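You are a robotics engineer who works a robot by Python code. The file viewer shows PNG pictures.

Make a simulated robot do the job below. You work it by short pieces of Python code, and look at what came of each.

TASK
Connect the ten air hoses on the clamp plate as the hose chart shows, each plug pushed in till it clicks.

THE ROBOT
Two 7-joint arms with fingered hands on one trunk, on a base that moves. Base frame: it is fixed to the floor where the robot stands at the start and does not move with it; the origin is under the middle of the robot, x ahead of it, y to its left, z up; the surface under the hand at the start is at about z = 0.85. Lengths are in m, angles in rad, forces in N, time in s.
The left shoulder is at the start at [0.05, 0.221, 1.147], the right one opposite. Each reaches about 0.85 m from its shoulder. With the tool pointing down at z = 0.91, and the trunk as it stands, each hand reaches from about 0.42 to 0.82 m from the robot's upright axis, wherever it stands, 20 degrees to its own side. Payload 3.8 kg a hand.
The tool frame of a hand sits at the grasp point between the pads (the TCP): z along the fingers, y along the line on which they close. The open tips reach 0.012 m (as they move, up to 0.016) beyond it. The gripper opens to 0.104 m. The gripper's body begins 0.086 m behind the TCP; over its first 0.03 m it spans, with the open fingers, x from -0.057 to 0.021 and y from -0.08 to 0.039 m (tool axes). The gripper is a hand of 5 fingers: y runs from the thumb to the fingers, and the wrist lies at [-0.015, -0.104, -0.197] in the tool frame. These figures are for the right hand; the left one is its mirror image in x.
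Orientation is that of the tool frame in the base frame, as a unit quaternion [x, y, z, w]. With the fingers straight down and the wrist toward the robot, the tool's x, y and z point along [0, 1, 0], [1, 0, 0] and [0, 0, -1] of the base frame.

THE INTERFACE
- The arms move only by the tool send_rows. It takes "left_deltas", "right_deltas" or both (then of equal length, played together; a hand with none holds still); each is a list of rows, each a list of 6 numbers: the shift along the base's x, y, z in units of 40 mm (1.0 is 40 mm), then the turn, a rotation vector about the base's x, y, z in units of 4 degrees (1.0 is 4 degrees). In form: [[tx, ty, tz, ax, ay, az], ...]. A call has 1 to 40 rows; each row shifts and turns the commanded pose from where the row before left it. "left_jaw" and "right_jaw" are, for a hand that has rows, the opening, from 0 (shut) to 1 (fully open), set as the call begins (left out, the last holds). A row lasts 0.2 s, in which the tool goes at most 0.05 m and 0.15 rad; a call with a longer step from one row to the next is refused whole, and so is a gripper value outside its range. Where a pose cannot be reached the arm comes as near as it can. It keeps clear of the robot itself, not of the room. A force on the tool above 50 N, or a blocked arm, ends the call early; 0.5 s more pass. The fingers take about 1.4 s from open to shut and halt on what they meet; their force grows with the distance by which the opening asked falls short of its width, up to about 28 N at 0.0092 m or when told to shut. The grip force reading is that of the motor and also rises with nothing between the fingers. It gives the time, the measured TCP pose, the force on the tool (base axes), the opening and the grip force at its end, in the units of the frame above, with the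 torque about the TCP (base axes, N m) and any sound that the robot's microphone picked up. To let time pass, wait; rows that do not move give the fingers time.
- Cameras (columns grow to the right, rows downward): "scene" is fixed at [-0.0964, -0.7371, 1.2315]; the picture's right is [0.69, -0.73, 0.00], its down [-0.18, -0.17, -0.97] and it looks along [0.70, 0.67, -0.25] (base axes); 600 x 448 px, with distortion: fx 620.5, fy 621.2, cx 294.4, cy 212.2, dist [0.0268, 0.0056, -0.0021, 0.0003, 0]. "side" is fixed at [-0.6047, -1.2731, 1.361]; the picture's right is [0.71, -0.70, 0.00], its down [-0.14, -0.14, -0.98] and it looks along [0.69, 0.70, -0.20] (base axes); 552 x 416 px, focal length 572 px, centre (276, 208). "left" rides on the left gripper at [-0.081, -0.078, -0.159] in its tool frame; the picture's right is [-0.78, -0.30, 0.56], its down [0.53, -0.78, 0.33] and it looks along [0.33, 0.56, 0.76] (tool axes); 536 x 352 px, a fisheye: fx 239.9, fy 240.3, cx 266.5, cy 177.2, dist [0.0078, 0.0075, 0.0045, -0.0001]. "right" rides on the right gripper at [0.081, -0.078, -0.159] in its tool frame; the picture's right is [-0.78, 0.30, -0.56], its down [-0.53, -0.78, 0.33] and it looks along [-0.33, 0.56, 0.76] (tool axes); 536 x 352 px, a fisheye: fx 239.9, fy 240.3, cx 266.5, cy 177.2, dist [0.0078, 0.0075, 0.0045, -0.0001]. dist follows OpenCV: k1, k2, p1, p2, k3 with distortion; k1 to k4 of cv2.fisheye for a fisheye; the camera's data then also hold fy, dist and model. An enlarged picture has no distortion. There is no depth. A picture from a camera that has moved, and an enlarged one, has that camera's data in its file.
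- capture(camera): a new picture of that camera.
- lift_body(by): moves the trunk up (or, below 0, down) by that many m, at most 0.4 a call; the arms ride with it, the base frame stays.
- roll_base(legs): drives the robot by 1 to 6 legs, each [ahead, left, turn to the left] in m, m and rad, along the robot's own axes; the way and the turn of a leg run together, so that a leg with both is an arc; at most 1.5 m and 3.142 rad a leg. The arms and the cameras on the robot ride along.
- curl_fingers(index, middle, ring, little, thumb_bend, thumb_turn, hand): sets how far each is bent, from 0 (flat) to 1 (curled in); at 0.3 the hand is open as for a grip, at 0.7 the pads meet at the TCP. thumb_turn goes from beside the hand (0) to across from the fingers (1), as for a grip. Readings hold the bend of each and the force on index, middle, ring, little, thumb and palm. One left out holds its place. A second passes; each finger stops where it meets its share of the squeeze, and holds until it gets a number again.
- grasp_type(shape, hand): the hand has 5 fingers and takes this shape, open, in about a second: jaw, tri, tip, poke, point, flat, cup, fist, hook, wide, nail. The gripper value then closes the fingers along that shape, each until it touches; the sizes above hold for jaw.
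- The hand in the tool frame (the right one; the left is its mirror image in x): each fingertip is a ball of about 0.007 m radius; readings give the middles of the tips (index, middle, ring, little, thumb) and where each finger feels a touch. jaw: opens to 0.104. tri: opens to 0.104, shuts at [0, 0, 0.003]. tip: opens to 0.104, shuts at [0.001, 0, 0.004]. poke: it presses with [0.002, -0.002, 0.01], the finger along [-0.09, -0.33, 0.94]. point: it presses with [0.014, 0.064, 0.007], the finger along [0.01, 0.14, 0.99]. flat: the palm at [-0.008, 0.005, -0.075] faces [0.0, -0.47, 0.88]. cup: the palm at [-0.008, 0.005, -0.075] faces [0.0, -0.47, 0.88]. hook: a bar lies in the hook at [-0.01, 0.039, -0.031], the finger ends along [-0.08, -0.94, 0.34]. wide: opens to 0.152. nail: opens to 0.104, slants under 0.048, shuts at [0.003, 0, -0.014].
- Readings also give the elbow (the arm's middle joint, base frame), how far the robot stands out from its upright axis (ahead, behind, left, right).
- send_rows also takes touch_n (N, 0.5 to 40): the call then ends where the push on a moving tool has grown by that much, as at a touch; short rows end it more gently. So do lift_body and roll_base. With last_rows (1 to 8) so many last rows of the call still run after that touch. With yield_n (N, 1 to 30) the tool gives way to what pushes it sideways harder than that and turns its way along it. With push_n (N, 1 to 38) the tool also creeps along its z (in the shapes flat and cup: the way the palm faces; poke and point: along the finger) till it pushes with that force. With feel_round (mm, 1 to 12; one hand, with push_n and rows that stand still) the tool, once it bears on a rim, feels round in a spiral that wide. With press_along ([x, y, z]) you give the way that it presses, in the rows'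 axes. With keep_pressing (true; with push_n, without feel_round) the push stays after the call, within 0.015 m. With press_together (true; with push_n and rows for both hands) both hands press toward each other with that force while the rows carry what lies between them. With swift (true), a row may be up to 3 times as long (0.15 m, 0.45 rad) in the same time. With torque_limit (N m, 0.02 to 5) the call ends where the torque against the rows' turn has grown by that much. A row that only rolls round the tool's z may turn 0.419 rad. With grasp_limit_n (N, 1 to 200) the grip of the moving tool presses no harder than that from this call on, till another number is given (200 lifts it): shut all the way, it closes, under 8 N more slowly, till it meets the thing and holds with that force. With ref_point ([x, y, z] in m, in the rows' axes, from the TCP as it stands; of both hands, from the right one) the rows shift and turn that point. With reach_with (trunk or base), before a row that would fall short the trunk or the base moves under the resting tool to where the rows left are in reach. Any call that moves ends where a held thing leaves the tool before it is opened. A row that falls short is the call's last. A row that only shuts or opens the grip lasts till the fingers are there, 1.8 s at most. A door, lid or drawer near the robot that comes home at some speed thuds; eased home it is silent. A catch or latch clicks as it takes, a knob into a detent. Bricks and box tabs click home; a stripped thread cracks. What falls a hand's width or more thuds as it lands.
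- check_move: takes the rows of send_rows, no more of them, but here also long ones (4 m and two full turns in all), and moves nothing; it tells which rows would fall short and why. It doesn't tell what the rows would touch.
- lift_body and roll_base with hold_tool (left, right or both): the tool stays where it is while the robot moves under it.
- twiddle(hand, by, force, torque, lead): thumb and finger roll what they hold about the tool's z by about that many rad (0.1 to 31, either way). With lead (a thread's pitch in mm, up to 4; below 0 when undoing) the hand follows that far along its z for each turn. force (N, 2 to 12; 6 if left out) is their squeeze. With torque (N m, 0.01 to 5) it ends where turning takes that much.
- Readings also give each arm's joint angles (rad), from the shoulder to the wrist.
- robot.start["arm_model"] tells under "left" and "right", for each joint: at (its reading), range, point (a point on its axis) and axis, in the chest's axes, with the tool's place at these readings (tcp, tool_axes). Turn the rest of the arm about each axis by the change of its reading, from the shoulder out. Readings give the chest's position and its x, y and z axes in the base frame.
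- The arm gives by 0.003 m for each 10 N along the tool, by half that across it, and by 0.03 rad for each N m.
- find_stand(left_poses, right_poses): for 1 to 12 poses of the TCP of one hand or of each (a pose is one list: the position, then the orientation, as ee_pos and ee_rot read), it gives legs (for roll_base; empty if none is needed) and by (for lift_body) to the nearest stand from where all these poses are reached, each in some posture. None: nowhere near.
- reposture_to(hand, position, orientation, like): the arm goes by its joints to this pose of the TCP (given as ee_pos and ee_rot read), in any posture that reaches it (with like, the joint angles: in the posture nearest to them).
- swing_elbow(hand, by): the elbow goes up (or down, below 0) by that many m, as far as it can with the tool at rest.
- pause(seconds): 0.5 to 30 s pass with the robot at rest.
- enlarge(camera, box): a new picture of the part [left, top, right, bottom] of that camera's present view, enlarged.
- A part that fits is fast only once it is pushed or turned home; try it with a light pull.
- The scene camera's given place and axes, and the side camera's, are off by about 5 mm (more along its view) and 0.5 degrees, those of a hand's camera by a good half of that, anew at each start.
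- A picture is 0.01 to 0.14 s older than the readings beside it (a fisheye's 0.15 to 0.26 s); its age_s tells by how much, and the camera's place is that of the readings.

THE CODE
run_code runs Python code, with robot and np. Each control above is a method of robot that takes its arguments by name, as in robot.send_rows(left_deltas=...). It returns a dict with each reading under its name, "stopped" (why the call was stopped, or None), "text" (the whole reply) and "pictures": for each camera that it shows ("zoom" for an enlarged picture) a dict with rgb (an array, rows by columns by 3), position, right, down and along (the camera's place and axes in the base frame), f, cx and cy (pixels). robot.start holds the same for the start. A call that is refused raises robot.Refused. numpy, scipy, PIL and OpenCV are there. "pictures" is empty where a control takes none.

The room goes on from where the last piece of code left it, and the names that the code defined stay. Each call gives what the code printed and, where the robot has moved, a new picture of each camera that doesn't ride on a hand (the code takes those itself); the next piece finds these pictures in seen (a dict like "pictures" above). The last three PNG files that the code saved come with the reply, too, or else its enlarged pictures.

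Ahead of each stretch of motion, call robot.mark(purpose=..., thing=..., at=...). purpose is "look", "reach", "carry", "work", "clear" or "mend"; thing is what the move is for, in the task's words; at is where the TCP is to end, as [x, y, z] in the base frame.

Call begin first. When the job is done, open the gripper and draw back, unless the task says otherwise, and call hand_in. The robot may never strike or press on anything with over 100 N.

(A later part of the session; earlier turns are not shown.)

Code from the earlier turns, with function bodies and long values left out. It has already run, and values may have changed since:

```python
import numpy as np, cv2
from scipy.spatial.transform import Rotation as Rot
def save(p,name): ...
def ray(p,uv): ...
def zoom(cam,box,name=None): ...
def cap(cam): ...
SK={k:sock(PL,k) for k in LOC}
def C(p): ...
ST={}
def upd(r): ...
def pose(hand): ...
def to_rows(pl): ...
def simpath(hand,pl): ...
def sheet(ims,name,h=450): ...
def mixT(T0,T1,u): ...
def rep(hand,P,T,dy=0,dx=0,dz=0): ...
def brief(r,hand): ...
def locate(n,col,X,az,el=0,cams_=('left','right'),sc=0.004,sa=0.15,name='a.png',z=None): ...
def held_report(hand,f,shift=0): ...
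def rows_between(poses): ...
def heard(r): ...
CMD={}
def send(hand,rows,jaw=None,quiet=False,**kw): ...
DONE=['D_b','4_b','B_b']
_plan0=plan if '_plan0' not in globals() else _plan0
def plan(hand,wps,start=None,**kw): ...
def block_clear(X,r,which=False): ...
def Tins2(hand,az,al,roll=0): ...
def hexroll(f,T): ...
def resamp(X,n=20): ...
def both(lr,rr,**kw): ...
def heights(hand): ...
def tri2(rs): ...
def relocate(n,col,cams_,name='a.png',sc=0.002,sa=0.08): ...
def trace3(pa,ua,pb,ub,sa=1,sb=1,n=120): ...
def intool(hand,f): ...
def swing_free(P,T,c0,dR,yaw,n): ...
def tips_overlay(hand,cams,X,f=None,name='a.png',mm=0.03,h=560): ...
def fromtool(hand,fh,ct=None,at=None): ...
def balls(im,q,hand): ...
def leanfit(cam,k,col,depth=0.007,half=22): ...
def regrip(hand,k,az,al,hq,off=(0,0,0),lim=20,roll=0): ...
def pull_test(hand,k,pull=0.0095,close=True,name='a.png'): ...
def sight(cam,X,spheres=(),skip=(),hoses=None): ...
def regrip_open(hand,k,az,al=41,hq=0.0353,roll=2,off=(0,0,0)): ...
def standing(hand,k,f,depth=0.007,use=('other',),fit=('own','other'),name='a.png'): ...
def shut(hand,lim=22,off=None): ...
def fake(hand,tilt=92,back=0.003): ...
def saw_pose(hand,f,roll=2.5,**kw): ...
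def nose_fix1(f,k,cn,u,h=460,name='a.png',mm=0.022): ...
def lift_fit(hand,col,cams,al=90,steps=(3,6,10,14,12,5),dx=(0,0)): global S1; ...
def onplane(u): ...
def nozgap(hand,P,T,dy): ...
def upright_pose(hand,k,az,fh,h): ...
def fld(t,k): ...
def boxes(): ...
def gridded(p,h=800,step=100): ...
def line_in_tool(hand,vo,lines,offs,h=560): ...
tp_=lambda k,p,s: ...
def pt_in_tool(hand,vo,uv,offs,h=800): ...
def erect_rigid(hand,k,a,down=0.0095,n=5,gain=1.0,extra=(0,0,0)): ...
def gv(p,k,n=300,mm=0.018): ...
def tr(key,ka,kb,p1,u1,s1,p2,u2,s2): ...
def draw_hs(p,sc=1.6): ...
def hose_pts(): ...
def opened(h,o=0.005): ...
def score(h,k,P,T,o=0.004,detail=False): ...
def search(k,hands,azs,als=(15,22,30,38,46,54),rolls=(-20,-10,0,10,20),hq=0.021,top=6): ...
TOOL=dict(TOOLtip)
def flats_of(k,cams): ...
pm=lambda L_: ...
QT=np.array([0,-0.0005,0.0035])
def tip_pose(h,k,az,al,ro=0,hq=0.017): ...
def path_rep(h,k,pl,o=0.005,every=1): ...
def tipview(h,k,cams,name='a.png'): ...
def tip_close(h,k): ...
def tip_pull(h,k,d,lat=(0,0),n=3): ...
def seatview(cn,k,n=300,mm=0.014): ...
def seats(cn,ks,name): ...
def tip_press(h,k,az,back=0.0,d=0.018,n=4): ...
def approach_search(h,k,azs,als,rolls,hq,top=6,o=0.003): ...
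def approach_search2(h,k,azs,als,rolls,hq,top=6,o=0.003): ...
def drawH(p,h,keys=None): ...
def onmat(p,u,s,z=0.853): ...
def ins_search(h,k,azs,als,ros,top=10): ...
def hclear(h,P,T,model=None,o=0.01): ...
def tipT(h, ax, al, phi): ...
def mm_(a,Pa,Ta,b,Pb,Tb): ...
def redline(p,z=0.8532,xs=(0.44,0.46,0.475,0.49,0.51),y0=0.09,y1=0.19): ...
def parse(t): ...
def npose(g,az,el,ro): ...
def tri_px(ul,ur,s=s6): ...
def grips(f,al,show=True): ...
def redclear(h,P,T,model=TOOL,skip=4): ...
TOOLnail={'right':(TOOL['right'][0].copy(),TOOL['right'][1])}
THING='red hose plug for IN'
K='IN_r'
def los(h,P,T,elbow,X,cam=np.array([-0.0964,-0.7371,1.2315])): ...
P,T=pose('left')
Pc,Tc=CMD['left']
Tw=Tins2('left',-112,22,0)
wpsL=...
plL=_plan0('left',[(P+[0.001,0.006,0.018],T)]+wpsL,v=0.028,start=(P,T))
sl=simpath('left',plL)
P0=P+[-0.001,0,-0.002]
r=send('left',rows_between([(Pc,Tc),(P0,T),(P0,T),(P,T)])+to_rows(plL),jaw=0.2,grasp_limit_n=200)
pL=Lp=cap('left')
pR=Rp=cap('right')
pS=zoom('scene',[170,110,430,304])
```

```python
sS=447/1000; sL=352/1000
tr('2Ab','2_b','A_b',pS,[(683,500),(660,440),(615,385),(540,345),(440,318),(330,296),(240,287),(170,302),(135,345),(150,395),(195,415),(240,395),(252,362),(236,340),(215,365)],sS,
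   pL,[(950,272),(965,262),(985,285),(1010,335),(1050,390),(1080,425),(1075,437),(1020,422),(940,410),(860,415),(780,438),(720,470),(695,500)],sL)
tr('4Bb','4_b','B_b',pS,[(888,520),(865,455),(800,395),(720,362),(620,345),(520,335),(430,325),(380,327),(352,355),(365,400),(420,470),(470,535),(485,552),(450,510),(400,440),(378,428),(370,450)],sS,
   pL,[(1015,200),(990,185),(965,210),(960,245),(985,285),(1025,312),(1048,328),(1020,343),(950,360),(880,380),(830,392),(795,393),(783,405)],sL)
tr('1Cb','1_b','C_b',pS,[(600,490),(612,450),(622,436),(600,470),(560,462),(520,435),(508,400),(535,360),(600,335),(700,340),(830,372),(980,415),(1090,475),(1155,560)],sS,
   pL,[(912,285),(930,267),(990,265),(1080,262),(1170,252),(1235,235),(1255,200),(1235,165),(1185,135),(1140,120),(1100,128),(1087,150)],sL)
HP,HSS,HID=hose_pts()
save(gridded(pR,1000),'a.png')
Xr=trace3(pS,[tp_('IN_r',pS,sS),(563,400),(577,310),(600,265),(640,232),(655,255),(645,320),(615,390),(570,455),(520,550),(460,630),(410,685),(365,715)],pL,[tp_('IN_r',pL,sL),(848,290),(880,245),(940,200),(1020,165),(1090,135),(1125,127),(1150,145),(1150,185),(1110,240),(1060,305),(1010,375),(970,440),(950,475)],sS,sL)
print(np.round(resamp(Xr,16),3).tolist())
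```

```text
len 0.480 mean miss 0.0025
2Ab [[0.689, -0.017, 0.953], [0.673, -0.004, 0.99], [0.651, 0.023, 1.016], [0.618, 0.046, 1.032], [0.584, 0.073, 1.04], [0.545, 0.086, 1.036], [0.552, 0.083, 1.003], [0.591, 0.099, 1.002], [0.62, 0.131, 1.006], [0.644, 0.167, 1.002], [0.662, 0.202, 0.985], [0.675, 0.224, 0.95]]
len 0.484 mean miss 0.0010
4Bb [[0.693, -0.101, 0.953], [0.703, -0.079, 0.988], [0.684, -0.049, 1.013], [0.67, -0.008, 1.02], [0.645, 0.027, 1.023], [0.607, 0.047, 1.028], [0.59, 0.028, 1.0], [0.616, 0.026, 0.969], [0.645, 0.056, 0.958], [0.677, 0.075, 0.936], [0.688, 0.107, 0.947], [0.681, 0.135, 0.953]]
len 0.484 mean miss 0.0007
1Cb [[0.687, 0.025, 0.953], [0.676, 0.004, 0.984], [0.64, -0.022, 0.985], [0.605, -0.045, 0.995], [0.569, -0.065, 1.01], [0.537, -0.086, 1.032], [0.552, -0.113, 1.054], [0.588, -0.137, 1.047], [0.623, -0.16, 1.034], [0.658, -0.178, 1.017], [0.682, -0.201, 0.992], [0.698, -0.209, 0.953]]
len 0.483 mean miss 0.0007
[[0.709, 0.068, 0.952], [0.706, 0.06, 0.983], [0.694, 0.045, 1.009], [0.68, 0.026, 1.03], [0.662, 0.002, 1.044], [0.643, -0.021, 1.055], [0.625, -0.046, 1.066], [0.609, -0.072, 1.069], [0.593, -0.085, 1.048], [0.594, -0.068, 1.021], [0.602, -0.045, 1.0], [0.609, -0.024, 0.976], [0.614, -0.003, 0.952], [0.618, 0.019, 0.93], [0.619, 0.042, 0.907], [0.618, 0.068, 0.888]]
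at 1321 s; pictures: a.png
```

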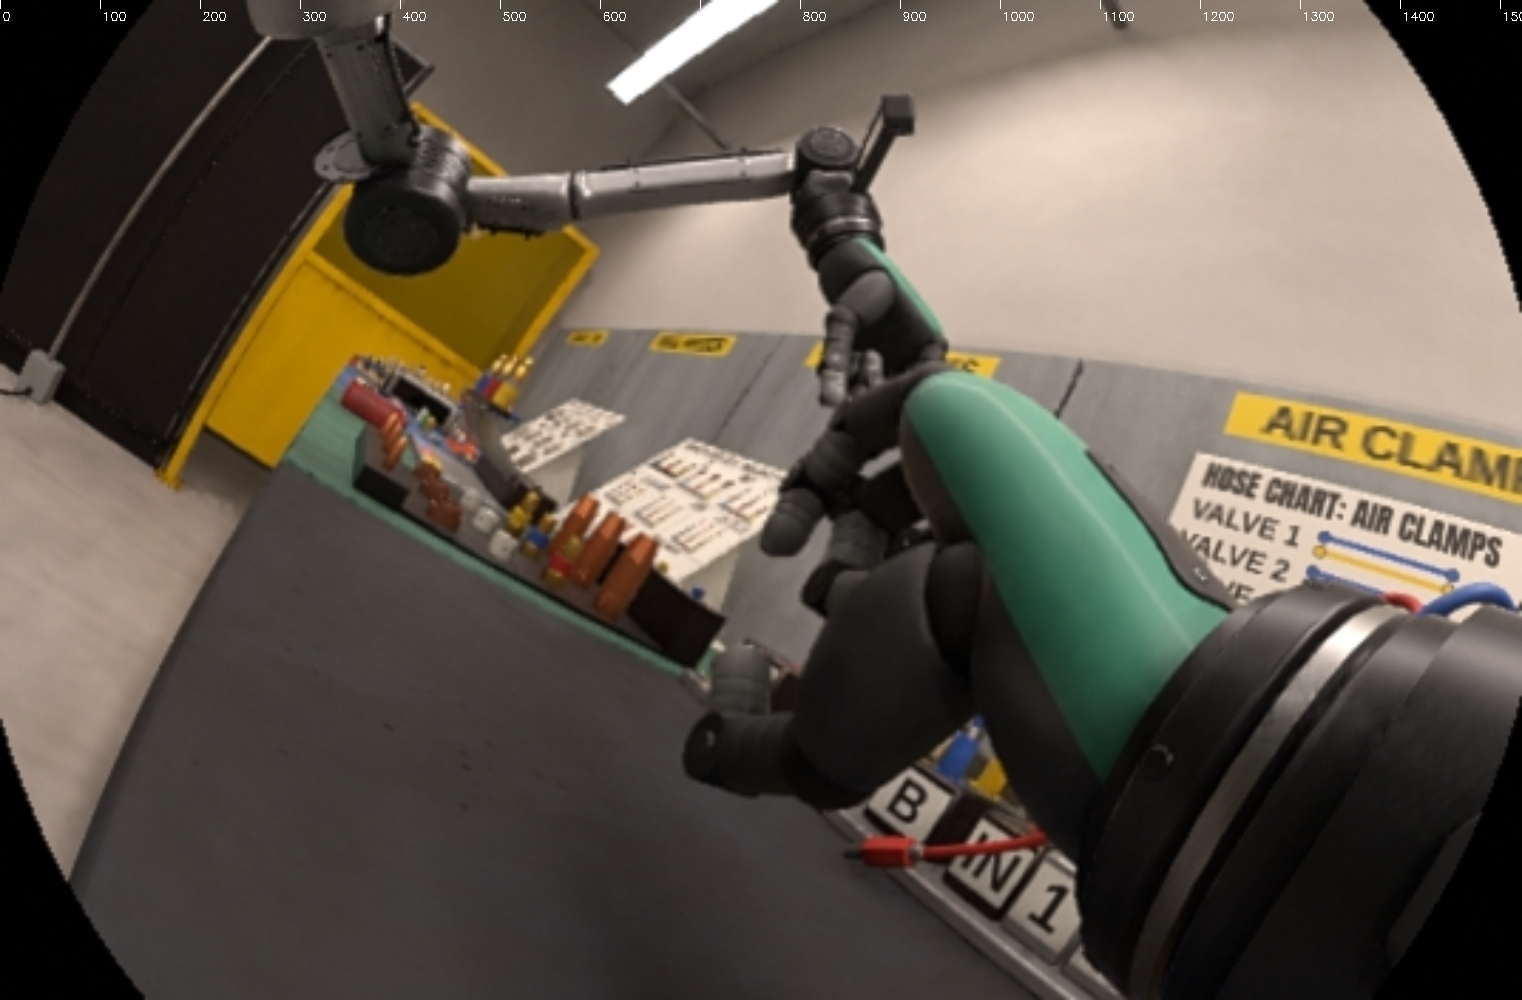

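```python
cA,e=tri2([ray(C(pL),np.array([925,517])*sL),ray(C(pR),np.array([887,852])*sL)]); print(np.round(cA,3),e)
f=locate('rA','r',cA,92,el=-30,cams_=('left','right'),sc=0.002,sa=0.12); print(f['tip'])
RED=np.vstack([resamp(Xr,60)])
for al in(70,80,90,100,110):
    for phi in range(-150,-29,15):
        T_=tipT('left',f['ax'],al,phi); P_=f['c']-0.005*f['ax']-T_@QT; X,r_=opened('left',0.005); W=P_+X@T_.T
        hc=hclear('left',P_,T_,{'left':(X,r_)})
        if hc[1]>-1 and min(list(hc[0].values())+[99])>-12:
            rp=rep('left',P_,T_); print(al,phi,'hexroll %.0f'%hexroll(f,T_),hc,'margin',None if rp is None else rp[1])
```

```text
[0.617 0.096 0.866] [5.2801814326814854e-05, 5.280181432678505e-05]
rA [0.6181 0.0961 0.8662] az 92.9 el -34.5 roll 9 cost -80.0 
[(80.0, [0.0, 0.0, 0.0]), (79.5, [-0.0, -0.0, -0.0]), (77.9, [0.1, -0.2, 0.7]), (77.0, [-0.0, -0.0, 0.0])]
[0.61700085 0.11833193 0.85093743]
70 -75 hexroll 21 ({'2Ab': 10, '4Bb': 27}, 1) margin 0.71
70 -60 hexroll -24 ({'2Ab': 19, '4Bb': 37}, 5) margin 0.64
70 -45 hexroll -9 ({'2Ab': 35}, 2) margin 0.61
70 -30 hexroll 6 ({}, 0) margin 0.66
80 -75 hexroll 21 ({'2Ab': 21, '4Bb': 35}, 1) margin 0.68
80 -60 hexroll -24 ({'2Ab': 36}, 5) margin 0.6
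80 -45 hexroll -9 ({}, 2) margin 0.63
80 -30 hexroll 6 ({}, 0) margin 0.56
90 -75 hexroll 21 ({'2Ab': 24, '4Bb': 39}, 1) margin 0.68
90 -60 hexroll -24 ({}, 5) margin 0.6
90 -45 hexroll -9 ({}, 2) margin 0.62
100 -75 hexroll 21 ({}, 1) margin 0.62
100 -60 hexroll -24 ({}, 5) margin 0.48
100 -45 hexroll -9 ({}, 2) margin 0.29
110 -75 hexroll 21 ({}, 0) margin 0.76
110 -60 hexroll -24 ({}, 1) margin 0.7
at 1321 s; pictures: a.png
```

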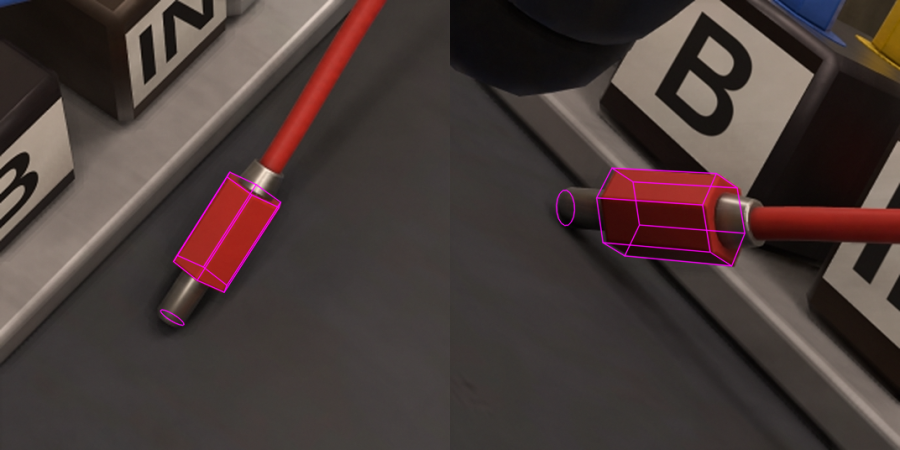

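```python
for al in(45,50,55,60,65,70):
    for phi in(-66,-60):
        T_=tipT('left',f['ax'],al,phi); P_=f['c']-0.006*f['ax']-T_@QT; X,r_=opened('left',0.005); W=P_+X@T_.T
        bc=block_clear(W,r_,True); rp=rep('left',P_,T_)
        print(al,phi,'hexroll %.0f'%hexroll(f,T_),hclear('left',P_,T_,{'left':(X,r_)})[0],'block %.1f'%(1000*bc[0]),bc[1:],'tips z',np.round(1000*(W[[0,52],2]-0.85),1),'red',redclear('left',P_,T_,{'left':(X,r_)},skip=0),'margin',None if rp is None else rp[1])
ins_search('left','AIR_r',range(-90,1,15),[60,70],[0],14)
```

```text
45 -66 hexroll -30 {'2Ab': -6, '4Bb': 9, '1Cb': 18} block 4.8 (2, 0) tips z [24.6 14.6] red (18, 59, 55) margin 0.35
45 -60 hexroll -24 {'2Ab': 3, '4Bb': 13, '1Cb': 21} block 6.1 (3, 52) tips z [26.1 13.1] red (18, 59, 55) margin 0.34
50 -66 hexroll -30 {'2Ab': -10, '4Bb': 13, '1Cb': 28} block 4.7 (2, 0) tips z [24.6 14.6] red (19, 59, 54) margin 0.42
50 -60 hexroll -24 {'2Ab': 0, '4Bb': 17, '1Cb': 29} block 6.1 (3, 52) tips z [26.1 13.1] red (19, 59, 54) margin 0.41
55 -66 hexroll -30 {'2Ab': -8, '4Bb': 18} block 4.7 (2, 0) tips z [24.6 14.6] red (20, 59, 54) margin 0.49
55 -60 hexroll -24 {'2Ab': 1, '4Bb': 22} block 6.1 (3, 52) tips z [26.1 13.1] red (20, 59, 54) margin 0.48
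60 -66 hexroll -30 {'2Ab': -2, '4Bb': 23} block 4.7 (2, 0) tips z [24.6 14.6] red (21, 59, 54) margin 0.57
60 -60 hexroll -24 {'2Ab': 6, '4Bb': 27} block 6.1 (3, 52) tips z [26.1 13.1] red (21, 59, 54) margin 0.57
65 -66 hexroll -30 {'2Ab': 5, '4Bb': 28} block 4.8 (2, 0) tips z [24.6 14.6] red (22, 59, 54) margin 0.66
65 -60 hexroll -24 {'2Ab': 11, '4Bb': 32} block 6.1 (3, 52) tips z [26.1 13.1] red (22, 59, 54) margin 0.66
70 -66 hexroll -30 {'2Ab': 13, '4Bb': 32} block 4.8 (2, 0) tips z [24.6 14.6] red (23, 59, 53) margin 0.66
70 -60 hexroll -24 {'2Ab': 18, '4Bb': 36} block 6.1 (3, 52) tips z [26.1 13.1] red (23, 59, 53) margin 0.64
left AIR_r [0.0, -90.0, 60.0, 0.0] margin 0.79 (np.float64(4.9), {})
left AIR_r [0.0, -75.0, 60.0, 0.0] margin 1.05 (np.float64(7.5), {})
left AIR_r [0.0, -75.0, 70.0, 0.0] margin 0.96 (np.float64(3.1), {})
left AIR_r [0.0, -60.0, 60.0, 0.0] margin 1.01 (np.float64(7.3), {})
left AIR_r [0.0, -60.0, 70.0, 0.0] margin 1.04 (np.float64(1.1), {})
left AIR_r [0.0, -45.0, 60.0, 0.0] margin 0.84 (np.float64(3.9), {})
at 1321 s; pictures: none, as the robot has not moved
```

```python
THING='red hose plug for AIR'; K='AIR_r'
Tg=tipT('left',f['ax'],57,-63); Pg=f['c']-0.006*f['ax']-Tg@QT; OP={'left':opened('left',0.006)}
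side=-(Tg[:,2]-(Tg[:,2]@f['ax'])*f['ax']); side/=np.linalg.norm(side); print(np.round(side,2),np.round(Pg,3),np.round(Tg,2))
PR,TR=pose('right')
pl=plan('left',[(np.array([0.555,0.205,0.97]),Tg),(Pg+0.045*side+[0,0.01,0],Tg),(Pg+0.013*side,Tg,0.012)],v=0.028)
s_=simpath('left',pl); print(len(pl[0]),np.round(s_[-1][0],2),min(abs(x[0][5]) for x in s_),np.round(s_[-1][-1][3],2))
for p_,t_ in pl[0]+[(Pg,Tg)]: print(np.round(p_,3),'R',mm_(OP['left'],p_,t_,TOOLnail['right'],PR,TR)[0],'red',redclear('left',p_,t_,OP,skip=0)[0],hclear('left',p_,t_,OP))
```

```text
[-0.43  0.5   0.75] [0.618 0.091 0.873] [[-0.27  0.9   0.34]
 [ 0.96  0.28  0.03]
 [-0.06  0.34 -0.94]]
17 [ 0.94  0.45 -1.03  1.82 -0.03 -1.52  1.29] 1.4078958625231857 [0.28 0.35 0.96]
[0.549 0.233 1.071] R 209 red 212 ({}, 171)
[0.55  0.23  1.061] R 202 red 207 ({}, 162)
[0.551 0.226 1.046] R 191 red 202 ({}, 149)
[0.552 0.222 1.032] R 182 red 197 ({}, 138)
[0.552 0.218 1.018] R 174 red 193 ({}, 126)
[0.553 0.214 1.004] R 164 red 183 ({}, 116)
[0.554 0.21  0.989] R 140 red 173 ({}, 106)
[0.556 0.204 0.975] R 111 red 162 ({}, 96)
[0.562 0.192 0.961] R 89 red 143 ({}, 83)
[0.572 0.174 0.946] R 68 red 118 ({'2Ab': 34}, 69)
[0.582 0.155 0.931] R 48 red 92 ({'2Ab': 20}, 53)
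[0.591 0.136 0.917] R 33 red 68 ({'2Ab': 7}, 38)
[0.599 0.122 0.905] R 21 red 51 ({'2Ab': 2}, 27)
[0.604 0.113 0.897] R 15 red 40 ({'2Ab': -4}, 21)
[0.608 0.105 0.89 ] R 12 red 32 ({'2Ab': -6, '4Bb': 35}, 16)
[0.611 0.1   0.885] R 9 red 28 ({'2Ab': -6, '4Bb': 30}, 13)
[0.612 0.098 0.883] R 8 red 26 ({'2Ab': -5, '4Bb': 28}, 12)
[0.618 0.091 0.873] R 1 red 21 ({'2Ab': -2, '4Bb': 22}, 5)
at 1321 s; pictures: none, as the robot has not moved
```

```python
def vis(h,P,T,X):
    s=1 if h=='right' else -1; cam=P+T@[s*0.081,-0.078,-0.159]; d=X-cam; d/=np.linalg.norm(d); t=T.T@d
    ax=np.array([-0.33*s,0.56,0.76]); rt=np.array([-0.78,0.30*s,-0.56*s]); dn=np.array([-0.53*s,-0.78,0.33]); th=np.arccos(np.clip(t@ax/np.linalg.norm(ax),-1,1)); v=np.array([t@rt,t@dn]); v=v/np.linalg.norm(v)*240*th+[266,177]
    W=P+TOOL[h][0][:105]@T.T; L_=cam+np.linspace(0.02,1,150)[:,None]*(X-cam); return np.round(v).astype(int).tolist(),int(1000*(np.linalg.norm(L_[:,None]-W[None],axis=2)-TOOL[h][1][:105]).min())
for p_,az,al in(([0.50,-0.10,0.93],55,60),([0.50,-0.11,0.93],70,65),([0.49,-0.09,0.93],75,55),([0.48,-0.08,0.93],85,50),([0.50,-0.12,0.94],45,55)):
    T_=Tins2('right',az,al); p_=np.array(p_); pl_=plan('right',[(p_,T_)],v=0.028); s_=simpath('right',pl_)
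    print(p_,az,al,len(pl_[0]),np.round(s_[-1][0],2),'min|q6| %.2f'%min(abs(x[0][5]) for x in s_),np.round(s_[-1][-1][3],2),'plug',vis('right',p_,T_,f['c']),'AIR',vis('right',p_,T_,SK['AIR_r']),'scene AIR',los('right',p_,T_,s_[-1][-1][3],SK['AIR_r']),hclear('right',p_,T_,TOOL),'L',mm_(OP['left'],Pg,Tg,TOOL['right'],p_,T_)[0])
print(ST['right_joint angles'])
```

```text
[ 0.5  -0.1   0.93] 55 60 17 [ 0.    0.74 -0.27  2.43  0.11 -0.91  1.85] min|q6| 0.02 [ 0.07 -0.39  0.92] plug ([150, 236], 57) AIR ([72, 231], 60) scene AIR (-1, 8) ({}, 53) L 78
[ 0.5  -0.11  0.93] 70 65 16 [ 0.09  1.22 -0.36  2.3   0.3  -0.4   2.09] min|q6| 0.03 [ 0.09 -0.47  1.03] plug ([173, 213], 54) AIR ([109, 198], 60) scene AIR (30, 40) ({}, 48) L 87
[ 0.49 -0.09  0.93] 75 55 15 [ 0.61  1.33 -0.83  2.34  0.47 -0.52  1.99] min|q6| 0.02 [ 0.13 -0.47  1.07] plug ([173, 182], 57) AIR ([102, 158], 61) scene AIR (16, 6) ({}, 57) L 76
[ 0.48 -0.08  0.93] 85 50 15 [ 1.37  1.37 -1.56  2.3   0.76 -0.42  1.74] min|q6| 0.02 [ 0.15 -0.48  1.12] plug ([190, 154], 57) AIR ([121, 119], 61) scene AIR (23, -18) ({}, 62) L 64
[ 0.5  -0.12  0.94] 45 55 18 [ 0.02  0.51 -0.24  2.49 -0.03 -1.2   1.72] min|q6| 0.02 [ 0.07 -0.33  0.88] plug ([125, 260], 57) AIR ([43, 261], 61) scene AIR (-13, -9) ({}, 67) L 82
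[0.517, 0.833, -0.812, 2.012, -0.555, 0.503, 1.428]
at 1321 s; pictures: none, as the robot has not moved
```

```python
TRw=Tins2('right',68,65); PRw=np.array([0.525,-0.125,0.935])
plR=plan('right',[(np.array([0.45,-0.03,0.94]),mixT(TR,TRw,0.35)),(PRw,TRw)],v=0.028); s_=simpath('right',plR); print(len(plR[0]),np.round(s_[-1][0],2),max(x[1] for x in s_),[hclear('right',p_,t_,TOOL) for p_,t_ in plR[0][::3]],los('right',PRw,TRw,s_[-1][-1][3],SK['AIR_r']))
ck=robot.check_move(right_deltas=to_rows(plR))['text']; print(ck[:200])
assert 'every row' in ck
n=max(len(pl[0]),len(plR[0])); print(min(mm_(OP['left'],*pl[0][min(i,len(pl[0])-1)],TOOL['right'],*plR[0][min(i,len(plR[0])-1)])[0] for i in range(n)))
robot.mark(purpose='reach',thing=THING,at=list(map(float,Pg)))
r=both(to_rows(pl),to_rows(plR),left_jaw=0.21); print(r['stopped'],ST['right_joint angles'])
cap('side'); cap('left'); cap('right'); S1=cap('scene')
f=relocate('rA','r',('left','right'),sc=0.002,sa=0.06); c=intool('left',f)
```

```text
16 [ 0.18  1.2  -0.39  2.24  0.39 -0.41  2.03] 0.00010933979907796918 [({}, 53), ({}, 47), ({}, 52), ({}, 64), ({}, 57), ({}, 53)] (54, 41)
every row is in reach
right fingertips at the last pose, as now bent (base frame): [[0.542, -0.143, 0.942], [0.504, -0.166, 0.947], [0.496, -0.178, 0.936], [0.491, -0.188, 0.929], [0.499, -0.128, 0.94
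105
t=1324.9 ee_pos=[0.612, 0.0973, 0.883] wrist_force=[-0.3, 0.3, 0.1] finger forces=[0.1, 0.0, 0.0, 0.0, 0.0, 0.0] tips [[-0.6, 18.4, 4.2], [8.7, -4.5, -47.0], [1.5, -18.1, 3.2]] ['stops so far: 1, the hardest at 55 N']
t=1324.9 ee_pos=[0.5256, -0.1243, 0.9352] wrist_force=[0.7, -0.4, -0.4] finger forces=[0.1, 0.1, 0.1, 0.1, 0.0, 0.1] tips [[2.1, 21.5, -12.8], [-9.0, -4.0, -46.8], [2.7, -23.1, -14.2]] ['stops so far: 1, the hardest at 55 N']
None [0.211, 1.225, -0.424, 2.236, 0.384, -0.393, 2.051]
rA [0.6143 0.0937 0.8702] az 94.1 el -33.4 roll 9 cost -68.2 
[(68.2, [0.0, 0.0, 0.0]), (67.8, [0.0, -0.0, -0.0]), (67.1, [0.1, -0.0, 0.0]), (65.9, [0.2, -0.1, -0.0])]
in tool [-3.2 -3.2 12.7] tilt 58.4 side -0.4 hexroll -27.4
at 1325 s; pictures: scene, side, a.png
```

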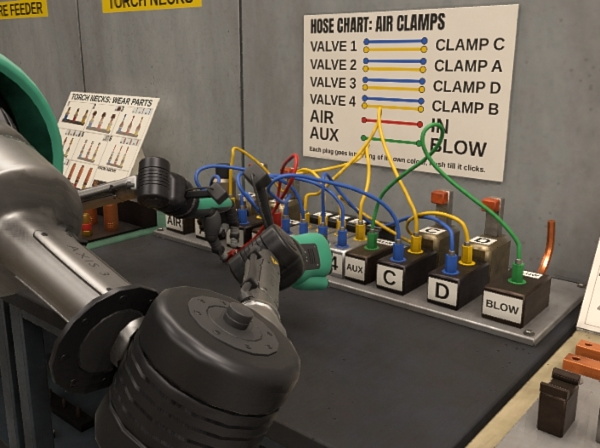

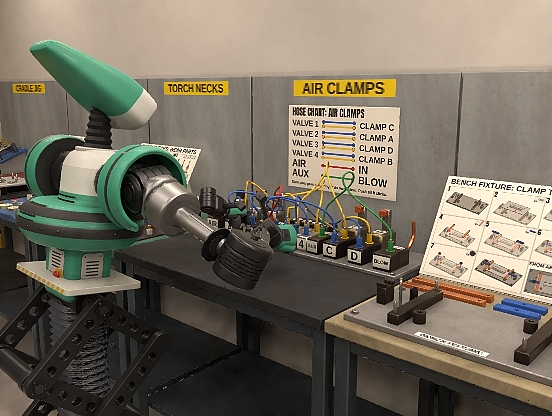

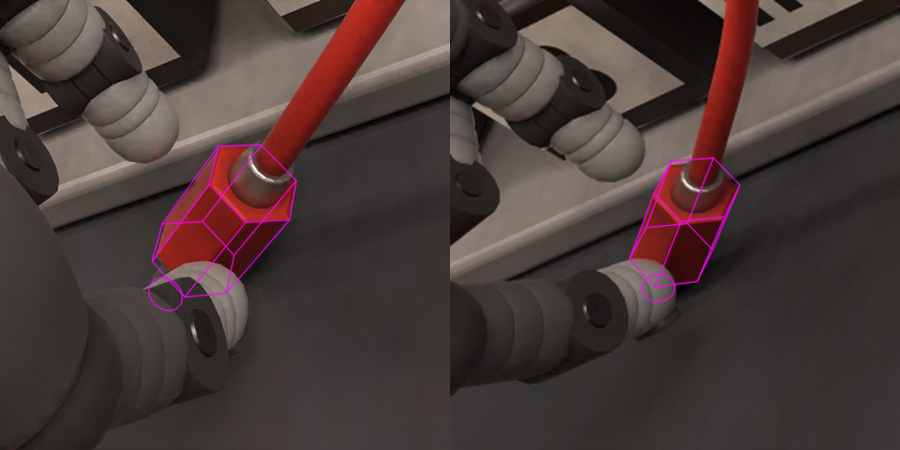

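```python
f=locate('rA','r',[0.616,0.0948,0.8685],93.5,el=-34,cams_=('left','right'),sc=0.002,sa=0.04,z=0.0004); c=intool('left',f); print(f['tip'])
al_=np.radians(57.5); at=np.array([np.sin(al_),0,np.cos(al_)]); tgt=np.array([0.0,-0.0005,0.0031])+0.006*at; print(np.round(1000*(c-tgt),1))
P,T=pose('left'); print(np.round(P+T@(c-tgt),4))
```

```text
rA [0.6145 0.0941 0.8698] az 94.6 el -33.2 roll 10 cost -64.8 
[(64.8, [0.0, 0.0, 0.0]), (64.0, [0.1, -0.0, 0.0]), (63.9, [0.2, -0.1, 0.1]), (63.3, [0.1, -0.0, 0.0])]
in tool [-2.9 -3.  13.2] tilt 58.7 side -0.7 hexroll -26.5
[0.6127399  0.11659694 0.85500669]
[-8.  -2.5  6.9]
[0.6142 0.0892 0.8762]
at 1325 s; pictures: a.png
```

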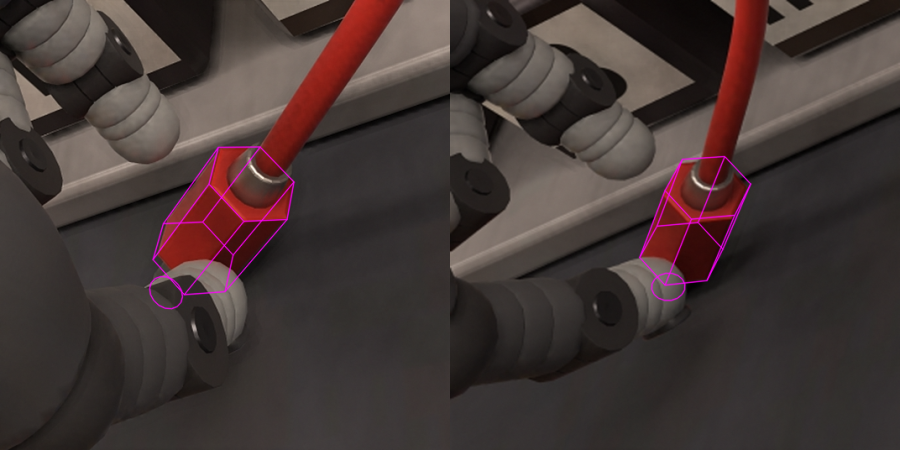

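```python
d=T@np.array([-0.0075,-0.0018,0.0078])
r=send('left',to_rows(plan('left',[(P+d,T)],v=0.005))); heights('left')
cap('side'); cap('left'); cap('right')
f=locate('rA','r',[0.6155,0.0947,0.8688],94,el=-33.5,cams_=('left','right'),sc=0.002,sa=0.04,z=0.0004); c=intool('left',f)
e=c-np.array([0.0,-0.0005,0.0031]); print('perp %.1f along %.1f'%(1000*(e[0]*at[2]-e[2]*at[0]),1000*(e@at)))
vo=tips_overlay('left',('left','right'),f['c'],name='b.png',mm=0.028)
```

```text
t=1326.3 ee_pos=[0.6145, 0.09, 0.8752] wrist_force=[0.7, -0.1, -0.1] finger forces=[0.0, 0.0, 0.1, 0.0, 0.1, 0.0] tips [[-0.6, 18.4, 4.2], [8.7, -4.5, -47.0], [1.5, -18.1, 3.2]] ['stops so far: 1, the hardest at 55 N']
heights [27.5 67.3 72.8 16. ] touch [23.0, None, None, None, 21.5] ring None [0.0, 0.0, 0.1, 0.0, 0.1, 0.0]
rA [0.6146 0.0948 0.8696] az 94.3 el -33.2 roll 11 cost -64.6 
[(64.6, [0.0, 0.0, 0.0]), (62.8, [0.4, -0.1, -0.0]), (62.8, [0.4, -0.1, 0.1]), (62.5, [0.5, -0.1, 0.2])]
in tool [ 4.9 -0.5  5.4] tilt 58.7 side -0.5 hexroll -26.1
perp 0.7 along 5.4
at 1326 s; pictures: scene, side, a.png, b.png
```

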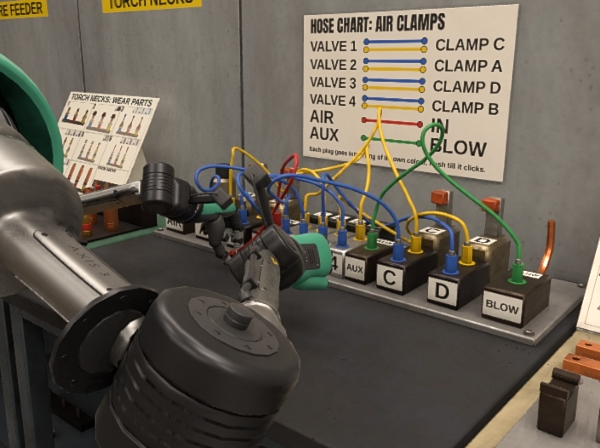

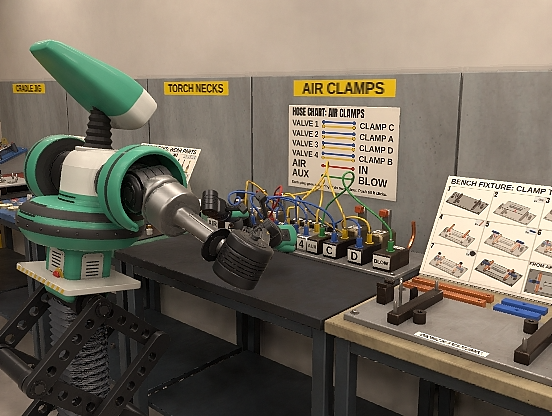

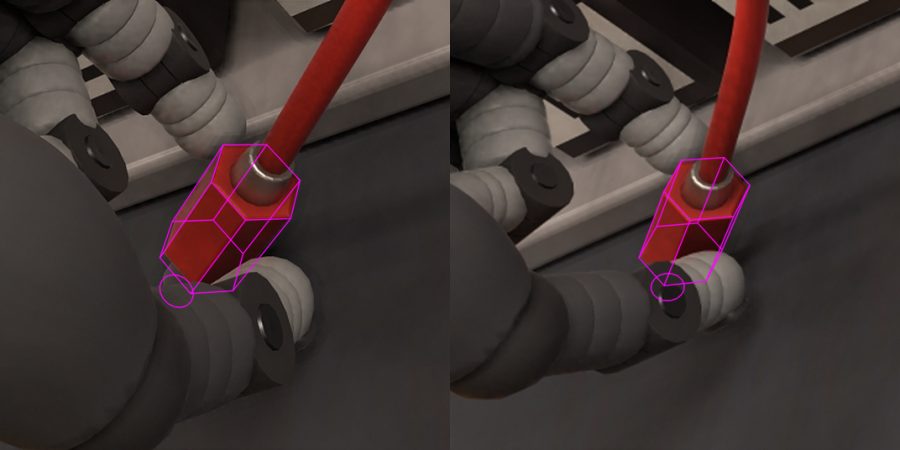

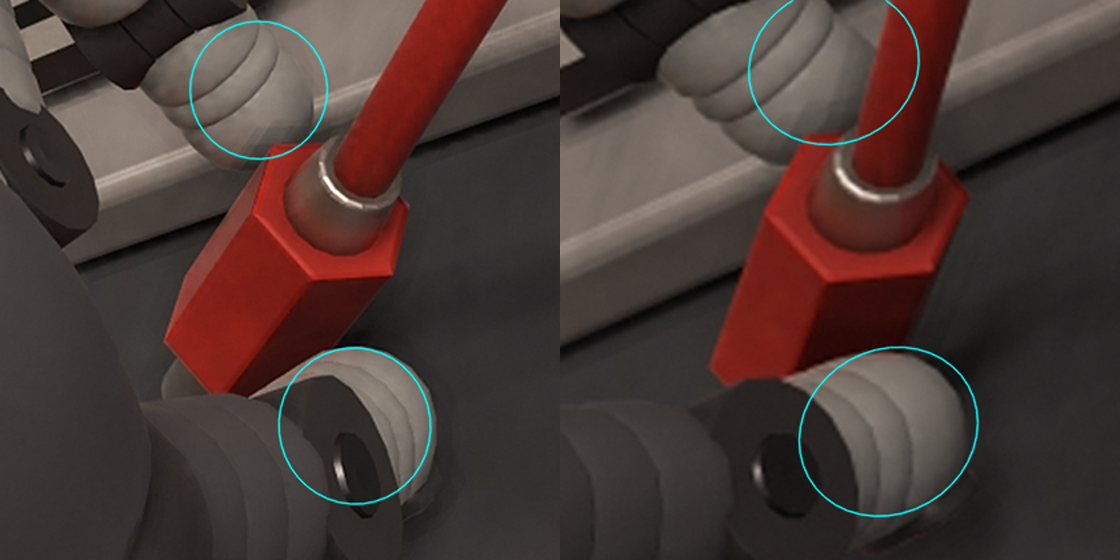

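```python
r=send('left',[[0]*6]*2,jaw=0.0,grasp_limit_n=200)
if ST['left_finger forces'][4]<15: r=upd(robot.pause(seconds=0.5)); brief(r,'left')
print(r.get('left_touch'),ST['left_finger_gap'])
cap('side'); cap('left'); cap('right')
f=relocate('rA','r',('left','right'),sc=0.002,sa=0.08); c=intool('left',f); held_report('left',f)
```

```text
t=1327.8 ee_pos=[0.6145, 0.0903, 0.875] wrist_force=[-0.4, -0.2, -0.1] finger forces=[26.6, 0.1, 0.0, 0.1, 26.6, 0.1] tips [[-2.4, 12.3, 2.6], [8.9, -3.2, -54.2], [0.1, -11.3, 2.6]] ['stops so far: 1, the hardest at 55 N']
[[-0.0003, 0.008, 0.0033], None, None, None, [-0.0002, -0.0074, 0.002]] 0.0103
rA [0.6142 0.0954 0.8704] az 89.9 el -36.4 roll 9 cost -40.3 
[(40.3, [0.0, 0.0, 0.0]), (40.0, [-0.1, -0.1, 0.1]), (39.2, [-0.3, -0.1, 0.1]), (37.1, [-1.0, -0.1, 0.2])]
in tool [ 5.3 -0.4  4.4] tilt 54.4 side 1.5 hexroll -25.0
held: centre [ 5.3 -0.4  4.4] tilt 54.3 side 1.5 alts [(40.3, [0.0, 0.0, 0.0]), (40.0, [-0.1, -0.1, 0.1]), (39.2, [-0.3, -0.1, 0.1]), (37.1, [-1.0, -0.1, 0.2])]
at 1328 s; pictures: scene, side, a.png
```

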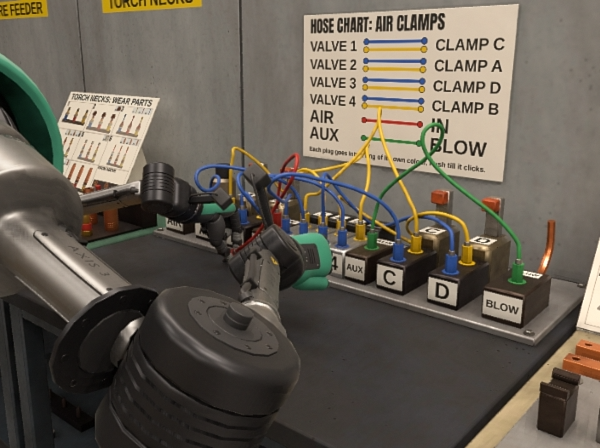

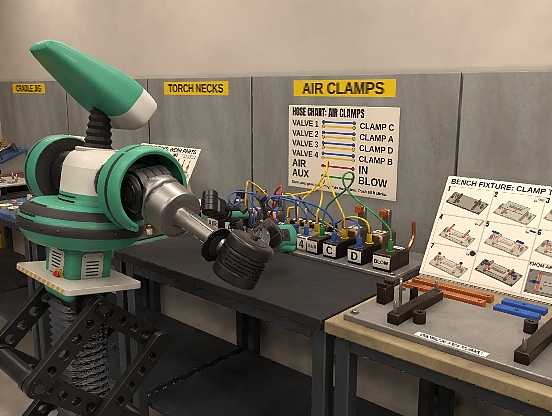

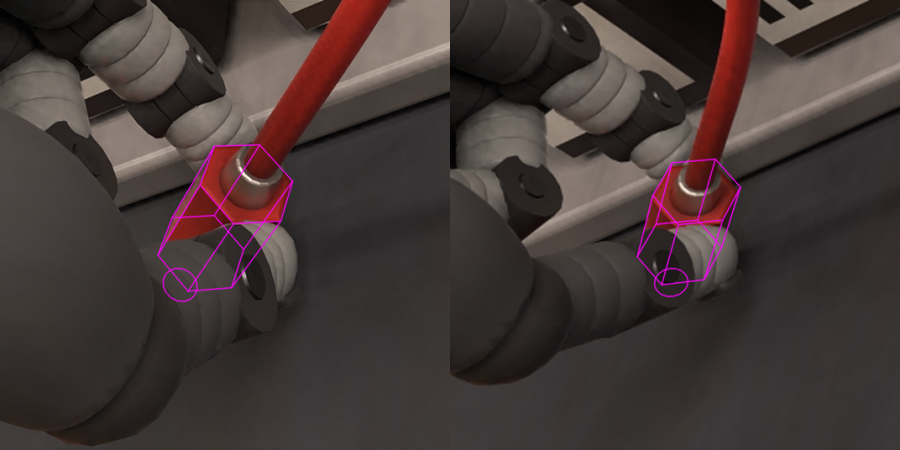

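```python
fh=f; P,T=pose('left'); Rz=lambda d:Rot.from_euler('z',d,degrees=True).as_matrix()
for yaw,ro in((20,0),(15,15),(10,25)):
    T2=Rz(yaw)@Rot.from_rotvec(np.radians(ro)*f['ax']).as_matrix()@T
    wps=[(np.array([0.575,0.115,0.90]),mixT(T,T2,0.2)),(np.array([0.505,0.125,0.945]),mixT(T,T2,0.8)),(np.array([0.485,0.135,1.03]),T2)]
    pl=plan('left',wps,v=0.022); s_=simpath('left',pl); print(yaw,ro,len(pl[0]),np.round(s_[-1][0],2),'q4max %.2f'%max(x[0][3] for x in s_),'err %.4f'%max(x[1] for x in s_),np.round(s_[-1][-1][3],2),np.round(T2[:,2],2),[min(list(hclear('left',p_,t_,TOOL)[0].values())+[99]) for p_,t_ in pl[0]],robot.check_move(left_deltas=to_rows(pl))['text'][:60])
```

```text
20 0 13 [ 0.58 -0.19 -0.58  2.23 -0.92 -2.01  0.57] q4max 2.23 err 0.0002 [0.21 0.18 0.9 ] [ 0.31  0.15 -0.94] [-1, -1, 0, 4, 9, 15, 22, 29, 36, 99, 99, 99, 99] every row is in reach
left fingertips at the last pose, as n
15 15 13 [ 1.52  0.69 -1.16  2.23  0.79 -2.01  1.59] q4max 2.23 err 0.0001 [0.31 0.41 1.11] [ 0.13  0.03 -0.99] [-1, -2, 0, 4, 8, 14, 20, 24, 31, 37, 99, 99, 99] every row is in reach
left fingertips at the last pose, as n
10 25 13 [ 1.29  0.64 -0.87  2.18  0.8  -2.01  1.26] q4max 2.19 err 0.0001 [0.3  0.4  1.06] [-0.   -0.01 -1.  ] [-2, -3, 0, 4, 9, 13, 18, 20, 25, 31, 37, 99, 99] every row is in reach
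left fingertips at the last pose, as n
at 1328 s; pictures: scene, side
```

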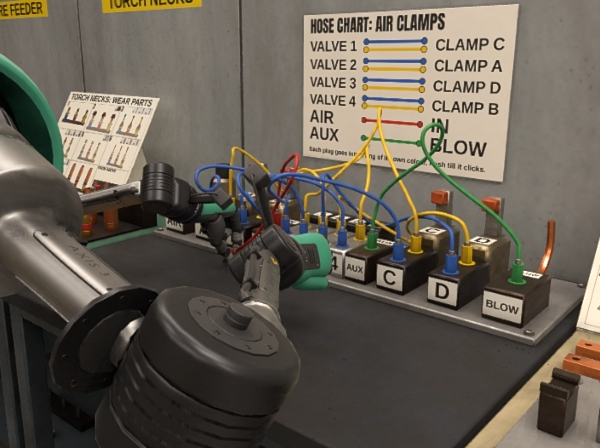

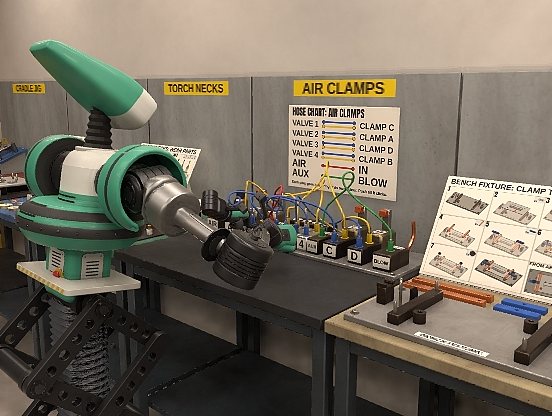

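```python
Ti=Tins2('left',-58,54,0); print(np.round(np.degrees(Rot.from_matrix(Ti@T.T).as_rotvec())))
wps=[(np.array([0.575,0.115,0.895]),mixT(T,Ti,0.03)),(np.array([0.505,0.125,0.925]),mixT(T,Ti,0.25)),(np.array([0.49,0.14,1.015]),mixT(T,Ti,0.55))]
pl=plan('left',wps,v=0.022); s_=simpath('left',pl); print(len(pl[0]),np.round(s_[-1][0],2),'q4max %.2f q6 %.2f'%(max(x[0][3] for x in s_),min(x[0][5] for x in s_)),'err %.4f'%max(x[1] for x in s_),np.round(s_[-1][-1][3],2),[min(list(hclear('left',p_,t_,TOOL)[0].values())+[99]) for p_,t_ in pl[0]],min(mm_(TOOL['left'],p_,t_,TOOL['right'],*pose('right'))[0] for p_,t_ in pl[0]))
assert min(x[0][5] for x in s_)>-1.95 and max(x[0][3] for x in s_)<2.48
robot.mark(purpose='carry',thing=THING,at=list(map(float,wps[-1][0])))
r=send('left',to_rows(pl)); print(r['stopped'],r.get('left_touch'),ST['left_ft_torque'],heard(r))
cap('side'); cap('right'); cap('left'); pL=Lp=cap('left'); pR=Rp=cap('right'); S1=cap('scene')
sheet([gridded(pR,600),gridded(pL,600)],'a.png',600); pS=zoom('scene',[110,90,370,284]); save(gridded(pS,900),'b.png')
```

```text
[-53.  -4.   5.]
12 [ 0.7   0.75 -0.54  2.49  0.36 -1.66  1.55] q4max 2.49 q6 -1.66 err 0.0001 [0.21 0.43 0.97] [0, 1, 8, 18, 28, 37, 99, 99, 99, 99, 99, 99] 99
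Traceback (most recent call last):
  File "code840", line 4, in <module>
    assert min(x[0][5] for x in s_)>-1.95 and max(x[0][3] for x in s_)<2.48
           ^^^^^^^^^^^^^^^^^^^^^^^^^^^^^^^^^^^^^^^^^^^^^^^^^^^^^^^^^^^^^^^^
AssertionError
at 1328 s; pictures: none, as the robot has not moved
```

```python
wps=[(np.array([0.575,0.113,0.895]),mixT(T,Ti,0.03)),(np.array([0.515,0.115,0.925]),mixT(T,Ti,0.22)),(np.array([0.508,0.122,1.015]),mixT(T,Ti,0.5))]
pl=plan('left',wps,v=0.022); s_=simpath('left',pl); print(len(pl[0]),np.round(s_[-1][0],2),'q4max %.2f q6 %.2f'%(max(x[0][3] for x in s_),min(x[0][5] for x in s_)),[min(list(hclear('left',p_,t_,TOOL)[0].values())+[99]) for p_,t_ in pl[0]])
assert min(x[0][5] for x in s_)>-1.95 and max(x[0][3] for x in s_)<2.46
robot.mark(purpose='carry',thing=THING,at=list(map(float,wps[-1][0])))
r=send('left',to_rows(pl)); print(r['stopped'],r.get('left_touch'),ST['left_ft_torque'],heard(r))
cap('side'); cap('right'); cap('left'); pL=Lp=cap('left'); pR=Rp=cap('right'); S1=cap('scene')
sheet([gridded(pR,600),gridded(pL,600)],'a.png',600); pS=zoom('scene',[110,90,370,284]); save(gridded(pS,900),'b.png')
```

```text
12 [ 0.78  0.64 -0.62  2.41  0.29 -1.71  1.49] q4max 2.41 q6 -1.71 [0, 0, 6, 13, 21, 26, 31, 34, 36, 34, 34, 34]
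t=1330.8 ee_pos=[0.5076, 0.1212, 1.0141] wrist_force=[-0.5, 0.1, -0.6] finger forces=[26.4, 0.0, 0.0, 0.1, 26.3, 0.0] tips [[-0.9, 10.8, 2.9], [9.4, -1.8, -59.3], [0.1, -11.3, 2.6]] ['stops so far: 1, the hardest at 55 N']
None [[-0.001, 0.0078, 0.0029], None, None, None, [0.0002, -0.0069, 0.0016]] [-0.05, 0.01, 0.0] []
at 1331 s; pictures: scene, side, a.png, b.png
```

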